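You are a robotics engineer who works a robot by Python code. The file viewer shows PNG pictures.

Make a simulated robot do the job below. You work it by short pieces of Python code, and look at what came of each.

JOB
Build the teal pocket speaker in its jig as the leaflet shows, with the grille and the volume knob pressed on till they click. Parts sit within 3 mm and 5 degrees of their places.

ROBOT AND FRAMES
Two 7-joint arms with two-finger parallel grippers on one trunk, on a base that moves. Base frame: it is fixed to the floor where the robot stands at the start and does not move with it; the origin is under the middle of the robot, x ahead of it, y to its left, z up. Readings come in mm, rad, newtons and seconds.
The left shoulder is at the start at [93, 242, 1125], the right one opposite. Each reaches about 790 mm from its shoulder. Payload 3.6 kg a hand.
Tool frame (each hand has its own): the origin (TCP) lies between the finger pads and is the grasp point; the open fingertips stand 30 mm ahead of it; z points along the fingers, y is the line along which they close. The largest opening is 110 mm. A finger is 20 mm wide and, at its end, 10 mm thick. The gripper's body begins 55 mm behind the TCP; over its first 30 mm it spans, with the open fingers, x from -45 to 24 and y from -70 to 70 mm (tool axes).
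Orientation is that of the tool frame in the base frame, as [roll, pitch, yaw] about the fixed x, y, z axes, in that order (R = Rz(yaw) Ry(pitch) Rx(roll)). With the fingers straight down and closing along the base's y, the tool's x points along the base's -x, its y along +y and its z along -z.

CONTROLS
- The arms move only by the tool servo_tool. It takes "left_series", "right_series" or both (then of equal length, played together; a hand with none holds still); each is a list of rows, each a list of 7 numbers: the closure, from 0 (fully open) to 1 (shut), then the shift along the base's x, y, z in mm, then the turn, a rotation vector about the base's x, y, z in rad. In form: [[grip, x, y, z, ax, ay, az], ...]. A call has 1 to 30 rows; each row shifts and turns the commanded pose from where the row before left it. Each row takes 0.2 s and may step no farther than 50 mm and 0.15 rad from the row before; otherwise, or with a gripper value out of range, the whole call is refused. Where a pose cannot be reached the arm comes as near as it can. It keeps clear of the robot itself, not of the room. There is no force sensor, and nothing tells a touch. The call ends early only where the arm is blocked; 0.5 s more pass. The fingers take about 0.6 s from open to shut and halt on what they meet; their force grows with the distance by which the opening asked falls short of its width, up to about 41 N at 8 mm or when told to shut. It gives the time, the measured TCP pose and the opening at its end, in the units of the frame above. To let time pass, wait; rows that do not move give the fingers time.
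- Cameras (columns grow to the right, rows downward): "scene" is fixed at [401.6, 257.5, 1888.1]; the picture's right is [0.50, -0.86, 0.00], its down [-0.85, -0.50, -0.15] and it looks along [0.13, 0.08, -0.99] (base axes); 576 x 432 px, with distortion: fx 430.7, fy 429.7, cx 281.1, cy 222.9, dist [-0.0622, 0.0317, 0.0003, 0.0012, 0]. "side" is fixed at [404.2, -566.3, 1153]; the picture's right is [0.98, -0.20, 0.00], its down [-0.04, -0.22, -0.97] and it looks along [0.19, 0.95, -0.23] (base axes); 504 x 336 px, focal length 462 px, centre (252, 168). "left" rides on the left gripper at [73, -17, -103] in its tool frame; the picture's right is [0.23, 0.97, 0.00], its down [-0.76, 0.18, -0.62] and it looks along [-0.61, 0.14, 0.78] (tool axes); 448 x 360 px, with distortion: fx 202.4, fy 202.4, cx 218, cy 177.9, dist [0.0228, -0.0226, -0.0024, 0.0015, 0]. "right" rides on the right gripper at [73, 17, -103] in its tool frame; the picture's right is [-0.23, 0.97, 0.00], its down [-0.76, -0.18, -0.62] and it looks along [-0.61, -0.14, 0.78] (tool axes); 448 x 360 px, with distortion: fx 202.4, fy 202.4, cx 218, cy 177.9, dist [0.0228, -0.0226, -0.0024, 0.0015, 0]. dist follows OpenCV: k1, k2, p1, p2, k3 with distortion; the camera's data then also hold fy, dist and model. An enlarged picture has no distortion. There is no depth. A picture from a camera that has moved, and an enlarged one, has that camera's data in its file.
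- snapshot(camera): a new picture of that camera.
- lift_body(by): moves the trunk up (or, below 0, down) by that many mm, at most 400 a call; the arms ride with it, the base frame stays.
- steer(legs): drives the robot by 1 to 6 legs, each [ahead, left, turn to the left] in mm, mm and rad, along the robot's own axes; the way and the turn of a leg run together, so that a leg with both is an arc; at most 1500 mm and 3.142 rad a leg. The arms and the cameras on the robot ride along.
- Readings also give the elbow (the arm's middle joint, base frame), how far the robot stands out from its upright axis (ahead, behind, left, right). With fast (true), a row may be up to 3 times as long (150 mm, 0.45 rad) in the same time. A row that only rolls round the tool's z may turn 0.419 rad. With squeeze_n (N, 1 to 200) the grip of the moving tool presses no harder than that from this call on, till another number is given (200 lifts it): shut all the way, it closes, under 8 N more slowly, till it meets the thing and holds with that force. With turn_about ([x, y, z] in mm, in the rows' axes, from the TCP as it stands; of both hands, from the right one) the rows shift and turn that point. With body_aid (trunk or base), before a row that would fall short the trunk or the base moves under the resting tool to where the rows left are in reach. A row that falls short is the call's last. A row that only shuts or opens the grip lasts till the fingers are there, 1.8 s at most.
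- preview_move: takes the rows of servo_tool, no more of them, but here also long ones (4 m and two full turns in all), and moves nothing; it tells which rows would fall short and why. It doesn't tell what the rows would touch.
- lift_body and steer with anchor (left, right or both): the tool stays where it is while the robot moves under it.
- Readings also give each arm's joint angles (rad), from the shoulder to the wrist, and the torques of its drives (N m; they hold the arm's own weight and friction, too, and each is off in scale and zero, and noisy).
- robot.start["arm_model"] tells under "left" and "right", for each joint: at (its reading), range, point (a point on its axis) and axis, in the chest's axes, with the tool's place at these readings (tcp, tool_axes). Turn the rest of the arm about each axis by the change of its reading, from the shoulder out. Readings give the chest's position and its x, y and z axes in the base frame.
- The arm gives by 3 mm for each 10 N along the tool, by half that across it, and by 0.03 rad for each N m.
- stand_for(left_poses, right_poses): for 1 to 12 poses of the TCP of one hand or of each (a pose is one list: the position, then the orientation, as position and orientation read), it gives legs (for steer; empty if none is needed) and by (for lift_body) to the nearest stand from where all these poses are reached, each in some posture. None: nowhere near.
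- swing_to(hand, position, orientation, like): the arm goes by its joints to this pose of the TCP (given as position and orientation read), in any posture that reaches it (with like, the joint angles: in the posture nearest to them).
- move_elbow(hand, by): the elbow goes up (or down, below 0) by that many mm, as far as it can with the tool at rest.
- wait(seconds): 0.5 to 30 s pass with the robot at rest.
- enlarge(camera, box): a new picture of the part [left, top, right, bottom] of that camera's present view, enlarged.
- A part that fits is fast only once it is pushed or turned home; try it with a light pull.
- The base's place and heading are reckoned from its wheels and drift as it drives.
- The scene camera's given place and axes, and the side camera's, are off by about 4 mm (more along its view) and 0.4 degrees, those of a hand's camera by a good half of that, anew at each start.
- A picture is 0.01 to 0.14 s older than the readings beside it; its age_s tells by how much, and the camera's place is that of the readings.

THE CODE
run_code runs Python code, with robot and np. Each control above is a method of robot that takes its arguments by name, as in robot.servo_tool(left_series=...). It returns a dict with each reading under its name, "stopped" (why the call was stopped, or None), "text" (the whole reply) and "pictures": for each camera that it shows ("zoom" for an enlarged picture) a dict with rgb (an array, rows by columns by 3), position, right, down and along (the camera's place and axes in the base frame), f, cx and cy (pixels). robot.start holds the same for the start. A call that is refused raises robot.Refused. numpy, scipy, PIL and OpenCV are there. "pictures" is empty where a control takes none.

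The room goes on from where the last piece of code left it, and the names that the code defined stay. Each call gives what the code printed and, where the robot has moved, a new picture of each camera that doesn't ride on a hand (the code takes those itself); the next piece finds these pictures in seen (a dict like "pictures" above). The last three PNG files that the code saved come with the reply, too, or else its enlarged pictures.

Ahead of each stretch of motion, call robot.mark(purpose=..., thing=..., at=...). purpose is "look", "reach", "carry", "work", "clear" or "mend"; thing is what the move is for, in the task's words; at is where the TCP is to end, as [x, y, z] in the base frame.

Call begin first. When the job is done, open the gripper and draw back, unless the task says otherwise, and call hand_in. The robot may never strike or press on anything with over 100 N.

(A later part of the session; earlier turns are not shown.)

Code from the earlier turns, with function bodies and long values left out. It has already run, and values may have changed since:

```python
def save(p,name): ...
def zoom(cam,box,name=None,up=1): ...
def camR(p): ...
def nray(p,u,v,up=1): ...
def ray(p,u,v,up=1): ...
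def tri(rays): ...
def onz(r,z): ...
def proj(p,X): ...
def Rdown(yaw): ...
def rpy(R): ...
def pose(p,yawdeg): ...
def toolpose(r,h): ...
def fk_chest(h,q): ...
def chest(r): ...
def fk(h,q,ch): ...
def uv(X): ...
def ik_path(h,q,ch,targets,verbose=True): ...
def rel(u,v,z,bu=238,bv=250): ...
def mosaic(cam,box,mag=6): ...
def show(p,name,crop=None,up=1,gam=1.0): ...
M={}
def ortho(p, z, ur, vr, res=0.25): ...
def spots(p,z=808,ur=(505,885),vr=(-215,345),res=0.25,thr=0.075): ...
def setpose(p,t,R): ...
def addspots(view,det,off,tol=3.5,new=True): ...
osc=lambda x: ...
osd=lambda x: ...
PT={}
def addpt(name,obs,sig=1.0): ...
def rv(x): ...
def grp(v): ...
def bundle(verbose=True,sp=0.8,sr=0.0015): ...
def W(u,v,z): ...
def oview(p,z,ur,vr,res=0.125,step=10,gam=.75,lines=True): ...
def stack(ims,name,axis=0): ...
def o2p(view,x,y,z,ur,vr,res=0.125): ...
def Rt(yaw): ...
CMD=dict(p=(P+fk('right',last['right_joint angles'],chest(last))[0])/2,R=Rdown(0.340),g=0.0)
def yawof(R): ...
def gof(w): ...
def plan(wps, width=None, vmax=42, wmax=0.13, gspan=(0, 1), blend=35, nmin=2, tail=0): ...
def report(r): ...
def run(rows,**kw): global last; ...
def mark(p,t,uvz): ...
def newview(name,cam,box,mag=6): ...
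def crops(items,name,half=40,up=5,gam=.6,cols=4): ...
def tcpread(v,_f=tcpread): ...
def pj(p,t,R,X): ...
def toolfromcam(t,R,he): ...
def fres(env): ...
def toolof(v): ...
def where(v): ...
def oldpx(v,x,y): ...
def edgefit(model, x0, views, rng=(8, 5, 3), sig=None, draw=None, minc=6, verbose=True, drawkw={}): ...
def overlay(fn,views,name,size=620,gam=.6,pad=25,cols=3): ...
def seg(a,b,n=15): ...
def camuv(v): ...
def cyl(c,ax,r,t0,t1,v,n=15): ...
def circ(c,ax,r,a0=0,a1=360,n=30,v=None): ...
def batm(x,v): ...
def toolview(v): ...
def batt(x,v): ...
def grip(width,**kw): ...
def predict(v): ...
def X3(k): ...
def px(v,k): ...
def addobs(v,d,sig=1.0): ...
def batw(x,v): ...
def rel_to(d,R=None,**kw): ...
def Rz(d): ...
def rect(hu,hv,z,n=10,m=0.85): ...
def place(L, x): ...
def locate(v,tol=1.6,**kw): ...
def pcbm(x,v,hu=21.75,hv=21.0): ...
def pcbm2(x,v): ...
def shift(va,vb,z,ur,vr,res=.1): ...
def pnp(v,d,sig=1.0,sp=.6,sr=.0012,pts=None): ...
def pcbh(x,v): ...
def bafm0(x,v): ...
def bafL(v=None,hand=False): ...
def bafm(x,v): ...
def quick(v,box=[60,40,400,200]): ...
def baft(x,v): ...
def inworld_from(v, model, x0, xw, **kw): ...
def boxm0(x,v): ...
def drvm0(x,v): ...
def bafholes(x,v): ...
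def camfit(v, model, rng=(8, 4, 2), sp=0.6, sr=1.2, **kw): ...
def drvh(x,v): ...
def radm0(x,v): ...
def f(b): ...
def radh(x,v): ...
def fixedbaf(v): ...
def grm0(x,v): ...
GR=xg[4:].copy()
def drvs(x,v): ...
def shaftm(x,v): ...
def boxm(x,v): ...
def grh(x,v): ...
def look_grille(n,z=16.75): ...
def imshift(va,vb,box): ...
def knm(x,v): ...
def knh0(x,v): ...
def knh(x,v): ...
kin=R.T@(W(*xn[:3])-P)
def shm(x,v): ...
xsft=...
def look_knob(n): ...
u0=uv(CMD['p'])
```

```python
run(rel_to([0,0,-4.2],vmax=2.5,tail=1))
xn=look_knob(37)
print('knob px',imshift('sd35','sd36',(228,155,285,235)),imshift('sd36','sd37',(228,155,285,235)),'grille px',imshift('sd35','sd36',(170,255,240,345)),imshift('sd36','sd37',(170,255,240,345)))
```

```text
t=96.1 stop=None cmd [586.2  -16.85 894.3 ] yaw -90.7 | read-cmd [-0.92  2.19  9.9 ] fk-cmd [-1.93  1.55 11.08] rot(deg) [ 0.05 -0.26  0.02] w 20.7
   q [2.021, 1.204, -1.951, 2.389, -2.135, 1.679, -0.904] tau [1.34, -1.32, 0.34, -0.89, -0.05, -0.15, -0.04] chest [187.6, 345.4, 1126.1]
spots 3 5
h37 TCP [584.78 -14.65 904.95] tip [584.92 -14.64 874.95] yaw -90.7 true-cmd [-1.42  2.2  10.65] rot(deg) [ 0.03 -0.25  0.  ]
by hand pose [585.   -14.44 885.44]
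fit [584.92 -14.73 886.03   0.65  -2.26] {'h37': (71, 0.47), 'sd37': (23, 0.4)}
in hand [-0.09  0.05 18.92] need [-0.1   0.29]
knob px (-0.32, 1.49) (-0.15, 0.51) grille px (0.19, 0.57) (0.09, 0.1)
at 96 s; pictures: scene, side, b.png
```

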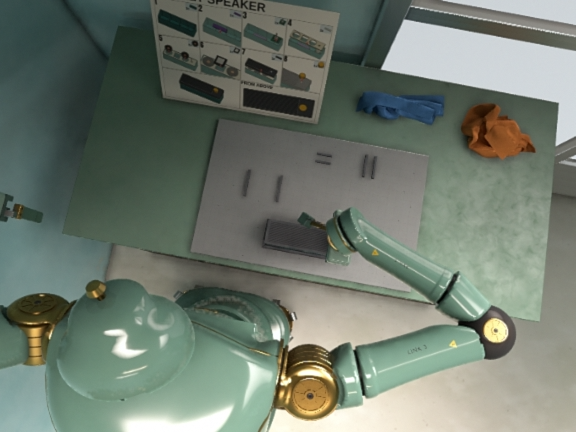

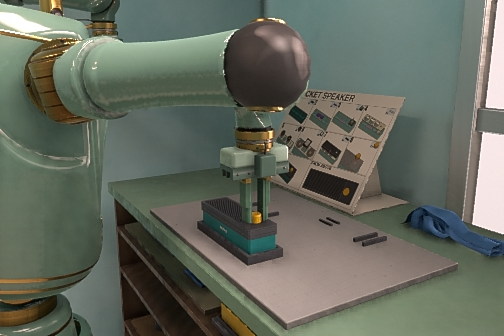

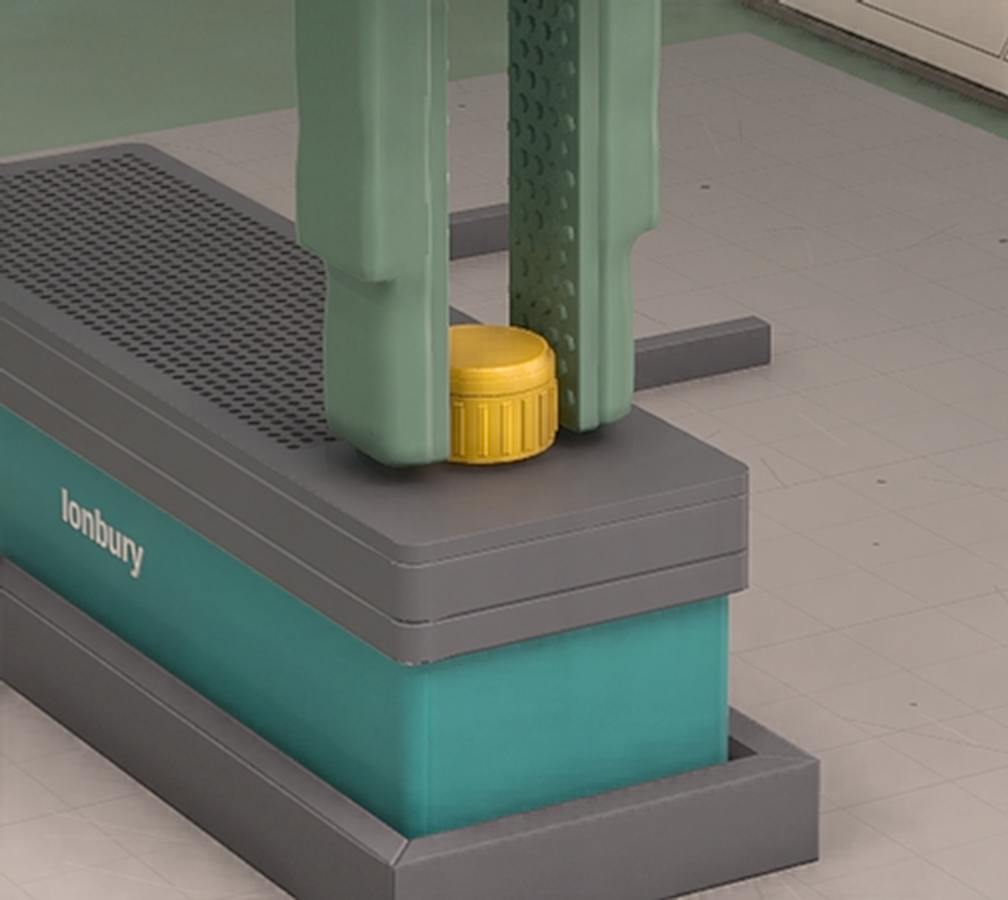

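```python
run(rel_to([0,0,16.7],vmax=4))
newview('sd38','side',[215,185,299,260]); newview('h38','right',[100,0,380,220]); predict('h38'); where('h38')
print('grille px',imshift('sd35','sd38',(170,255,240,345)),'label px',imshift('sd35','sd38',(20,235,85,300)))
show(M['sd38'],'b.png',up=2,gam=.7); show(M['h38'],'a.png',gam=.6,up=.7)
```

```text
t=97.8 stop=None cmd [586.2  -16.85 911.  ] yaw -90.7 | read-cmd [-0.87  3.77 -0.1 ] fk-cmd [-1.66  0.83 -0.91] rot(deg) [-0.06  0.15  0.02] w 20.3
   q [2.035, 1.203, -1.939, 2.391, -2.119, 1.702, -0.911] tau [9.27, -0.79, 7.11, -0.71, 0.1, 0.0, -0.07] chest [189.5, 344.5, 1124.8]
h38 TCP [585.22 -14.78 910.62] tip [585.12 -14.79 880.62] yaw -90.75 true-cmd [-0.98  2.07 -0.38] rot(deg) [-0.03  0.18 -0.05]
grille px (0.06, -0.68) label px (-0.28, -0.28)
at 98 s; pictures: scene, side, b.png, a.png
```

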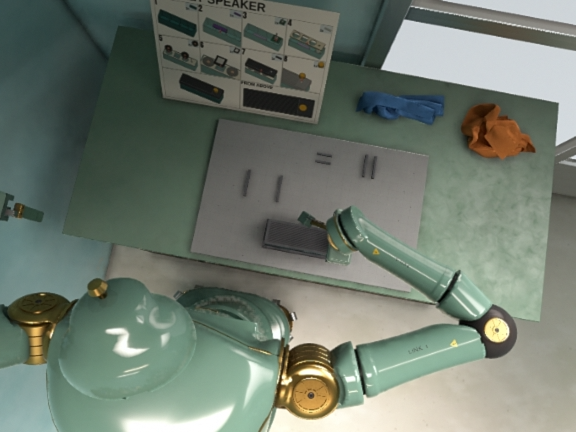

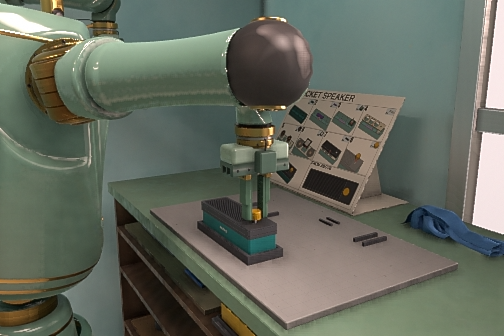

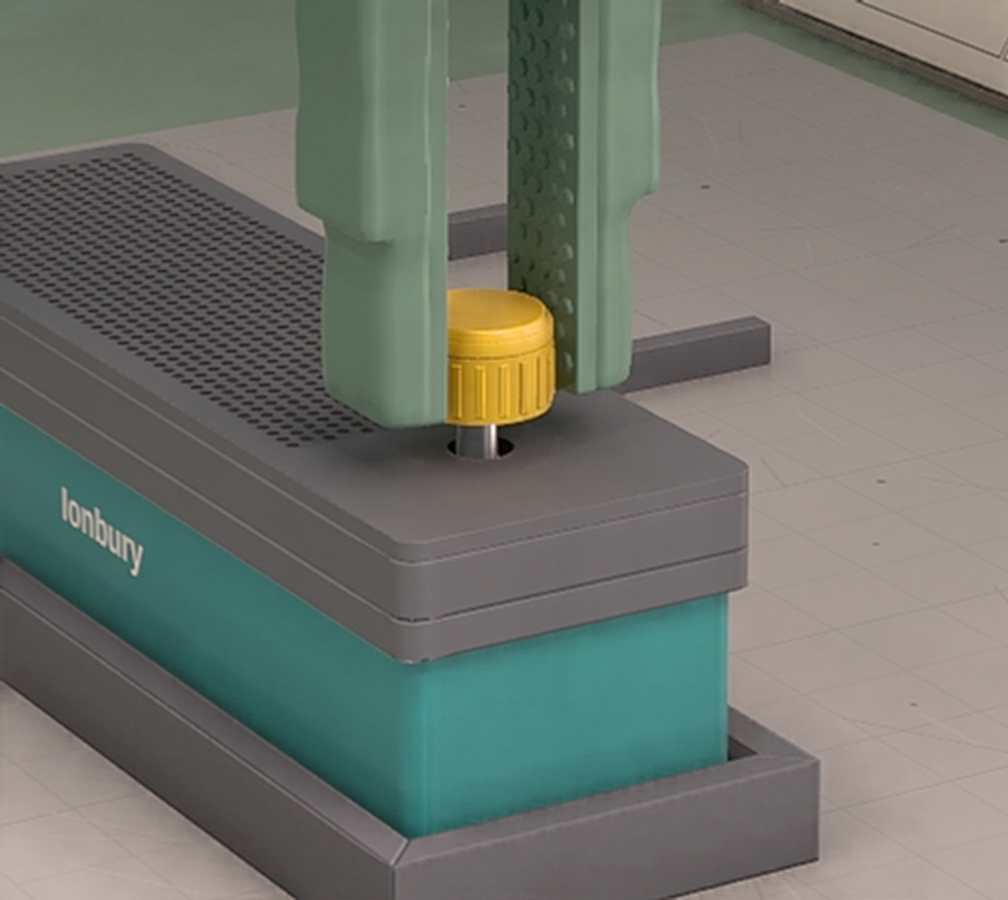

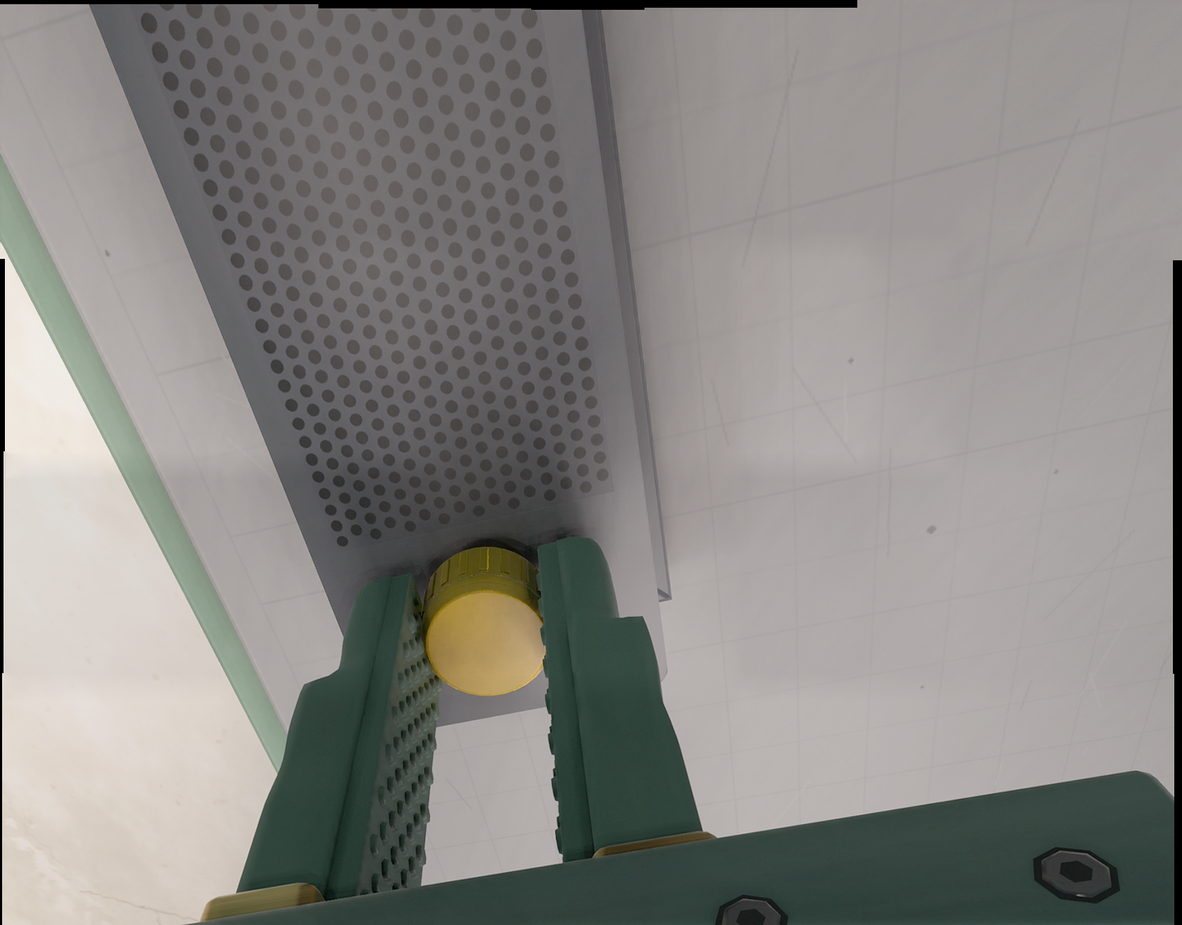

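```python
run(rel_to([0,0,2.2],vmax=2))
newview('sd39','side',[215,185,299,260]); newview('h39','right',[200,100,275,160]); predict('h39'); where('h39')
print('knob px',imshift('sd38','sd39',(228,135,285,215)),'grille px',imshift('sd38','sd39',(170,255,240,345)),'label px',imshift('sd38','sd39',(20,235,85,300)))
show(M['sd39'],'b.png',up=2,gam=.7)
```

```text
t=98.6 stop=None cmd [586.2  -16.85 913.2 ] yaw -90.7 | read-cmd [-1.27  2.1   0.  ] fk-cmd [-1.41  0.89  0.16] rot(deg) [0.06 0.03 0.02] w 20.3
   q [2.042, 1.206, -1.934, 2.393, -2.114, 1.707, -0.916] tau [9.03, -1.92, 6.72, -0.75, 0.18, 0.08, -0.1] chest [189.4, 344.5, 1124.9]
h39 TCP [584.58 -15.18 913.32] tip [584.55 -15.14 883.32] yaw -90.72 true-cmd [-1.62  1.67  0.12] rot(deg) [ 0.08  0.04 -0.02]
knob px (0.54, -8.3) grille px (-1.03, -11.19) label px (-0.35, -5.03)
at 99 s; pictures: scene, side, b.png
```

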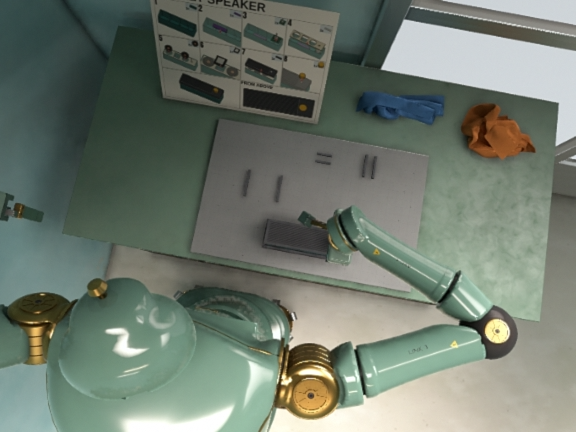

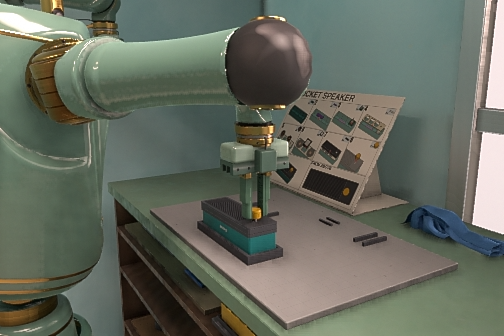

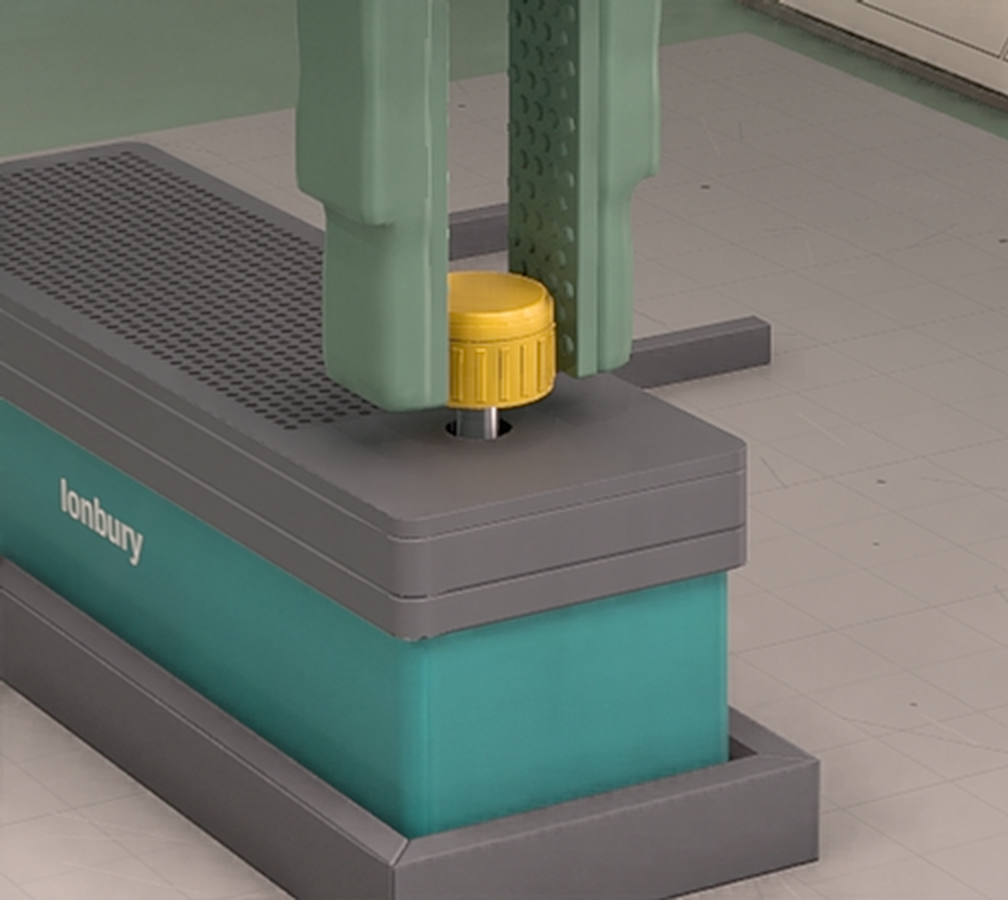

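```python
run(rel_to([0,0,-10.0],vmax=2.5,tail=1))
newview('sd40','side',[215,185,299,260]); newview('h40','right',[200,100,275,160]); predict('h40'); where('h40')
print('vs first seated: knob px',imshift('sd35','sd40',(228,155,285,235)),'grille px',imshift('sd35','sd40',(170,255,240,345)),'label px',imshift('sd35','sd40',(20,235,85,300)))
show(M['sd40'],'b.png',up=2,gam=.7)
```

```text
t=100.1 stop=None cmd [586.2  -16.85 903.2 ] yaw -90.7 | read-cmd [-1.99  2.15  2.6 ] fk-cmd [-1.56  0.69  1.64] rot(deg) [-0.06  0.03  0.02] w 20.3
   q [2.018, 1.203, -1.943, 2.389, -2.133, 1.688, -0.906] tau [6.65, -1.25, 5.69, -0.09, 0.01, -0.1, -0.04] chest [189.1, 344.6, 1125.0]
h40 TCP [584.86 -15.57 905.32] tip [584.84 -15.58 875.32] yaw -90.71 true-cmd [-1.34  1.28  2.12] rot(deg) [-0.03  0.03 -0.01]
vs first seated: knob px (0.58, 0.75) grille px (-1.09, 0.23) label px (-0.56, 0.15)
at 100 s; pictures: scene, side, b.png
```

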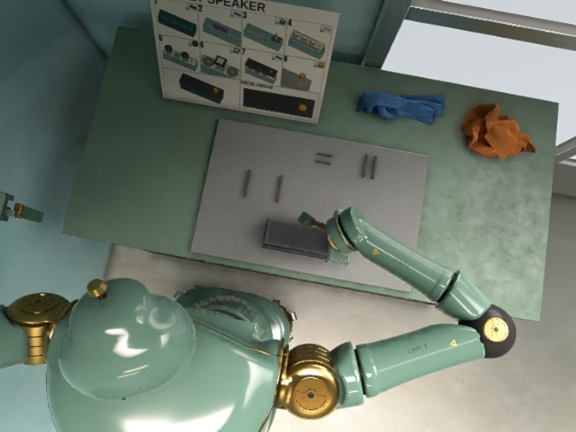

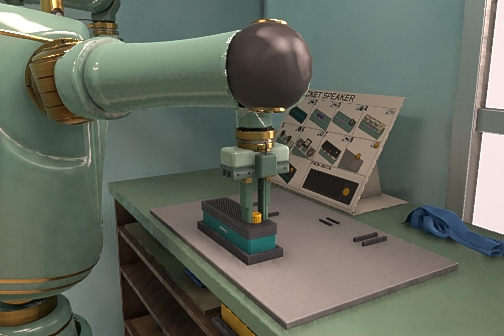

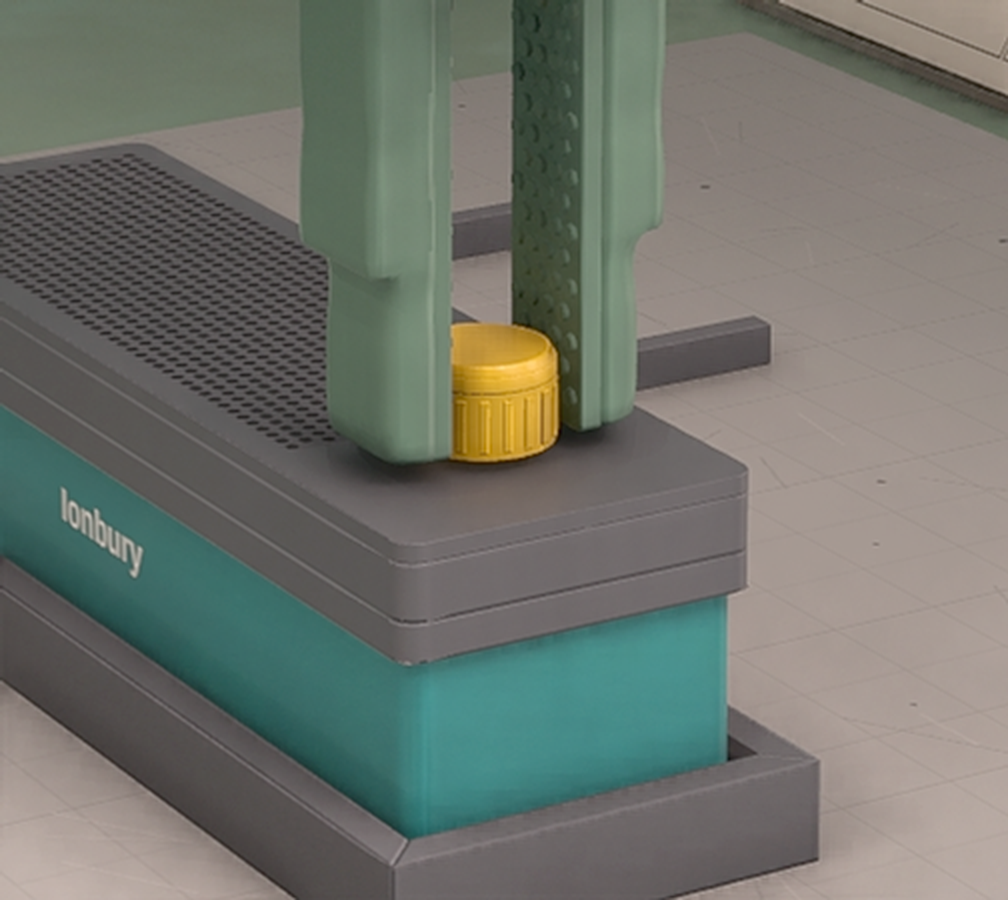

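```python
mark('clear','volume knob',(620,-150,1040))
grip(40)
u0=uv(CMD['p'])
run(plan([((u0[0],u0[1],975),None),((620,-150,1040),None)],blend=35,vmax=40,width=110,gspan=(.3,.9)))
newview('sc41','scene',[185,110,435,295]); newview('sd41','side',[190,185,290,270]); newview('h41','right',[100,0,380,200]); locate('h41',tol=2.5); bundle(False,sp=.5)
xgF=edgefit(lambda x,v:place([l for l in grm0(np.r_[0,0,0,0,GR],'sd1')[1:]],x) if v[:2]=='sd' else place([seg([GR[0],-88,0],[GR[0],88,0],30),seg([-24,GR[1],0],[24,GR[1],0]),seg([-24,-GR[1],0],[24,-GR[1],0])],x),[585.6,52.6,871.9,-0.7,0,0],['sc41','sd41'],rng=(4,2),sig=[3,3,3,2,1,1])
xkF=edgefit(knm,[585,-14.8,888,10.88,14.05,10.36],['sc41','sd41'],rng=(4,2),sig=[3,3,3,.1,.1,.1])
print('grille hole',place([np.array([[0,-68,0.]])],xgF)[0][0])
jc=(PT['jig_np']+PT['jig_pn'])/2; print('jig centre',jc)
show(M['sc41'],'a.png',up=.8,gam=.8); show(M['sd41'],'b.png',up=1.7,gam=.75)
```

```text
t=100.8 stop=None cmd [586.2  -16.85 903.2 ] yaw -90.7 | read-cmd [-1.1   2.57  0.1 ] fk-cmd [-1.39  0.34 -0.38] rot(deg) [0.   0.03 0.02] w 40.3
   q [2.014, 1.204, -1.946, 2.389, -2.138, 1.682, -0.902] tau [8.1, -0.83, 6.53, 0.17, 0.0, -0.05, -0.06] chest [189.2, 344.5, 1124.9]
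t=102.9 stop=None cmd [ 620. -150. 1040.] yaw -90.7 | read-cmd [-2.39  2.25 -0.7 ] fk-cmd [-2.09  3.03 -0.53] rot(deg) [ 0.23 -0.09  0.02] w 109.7
   q [2.37, 1.424, -1.868, 2.044, -2.162, 2.243, -1.744] tau [7.38, -6.12, 7.2, -1.84, 0.07, 0.09, -0.01] chest [187.5, 345.0, 1130.3]
spots 10 12
fit [584.95  52.54 872.06  -0.9   -0.13  -0.16] {'sc41': (35, 0.76), 'sd41': (88, 0.15)}
fit [584.9  -15.29 888.23  10.88  14.46  10.44] {'sc41': (60, 0.29), 'sd41': (72, 0.24)}
grille hole [583.88 -15.45 872.21]
jig centre [585.68  52.63 827.33]
at 103 s; pictures: scene, side, a.png, b.png
```

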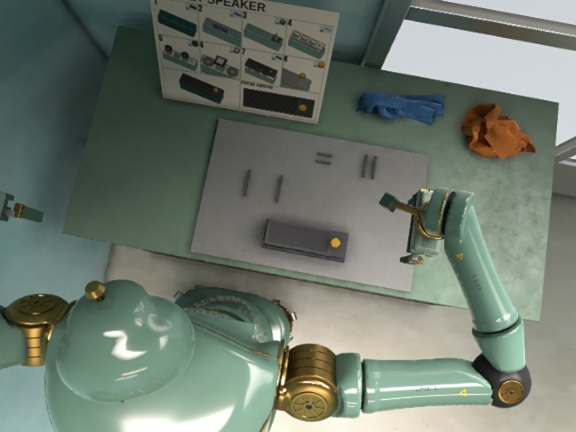

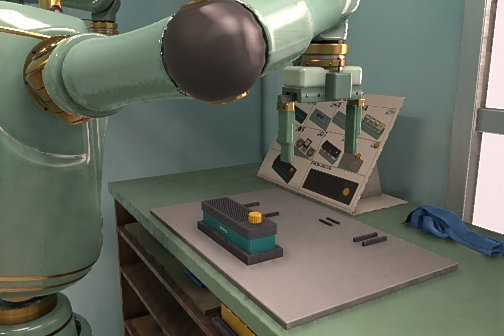

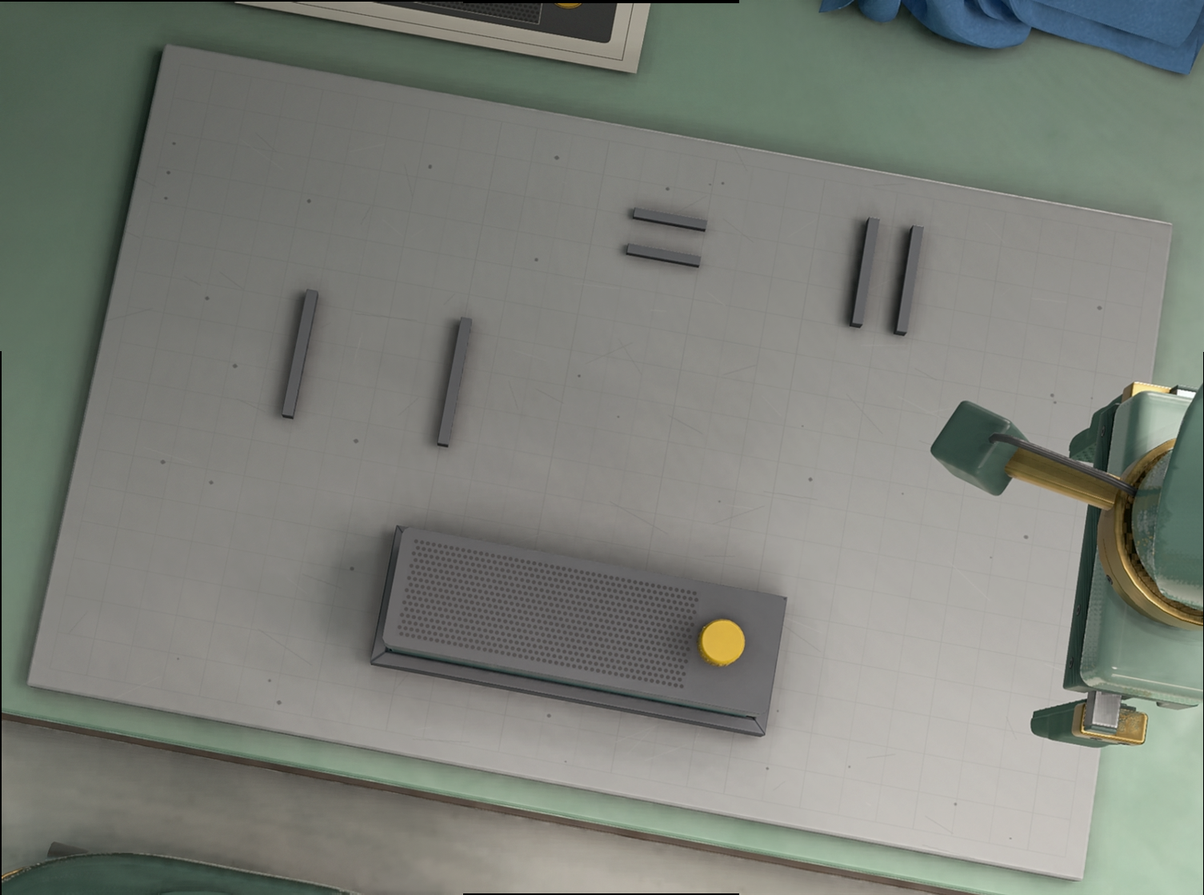

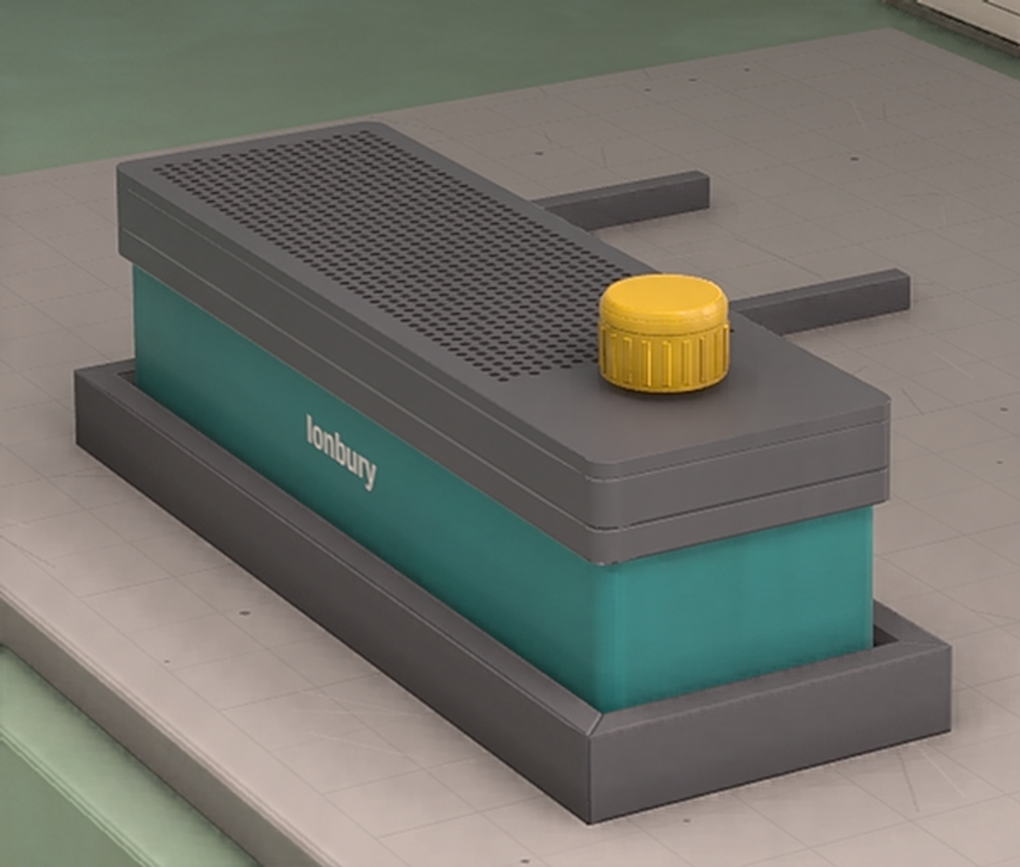

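Request:
hand_in()

```text
Handed in.
```

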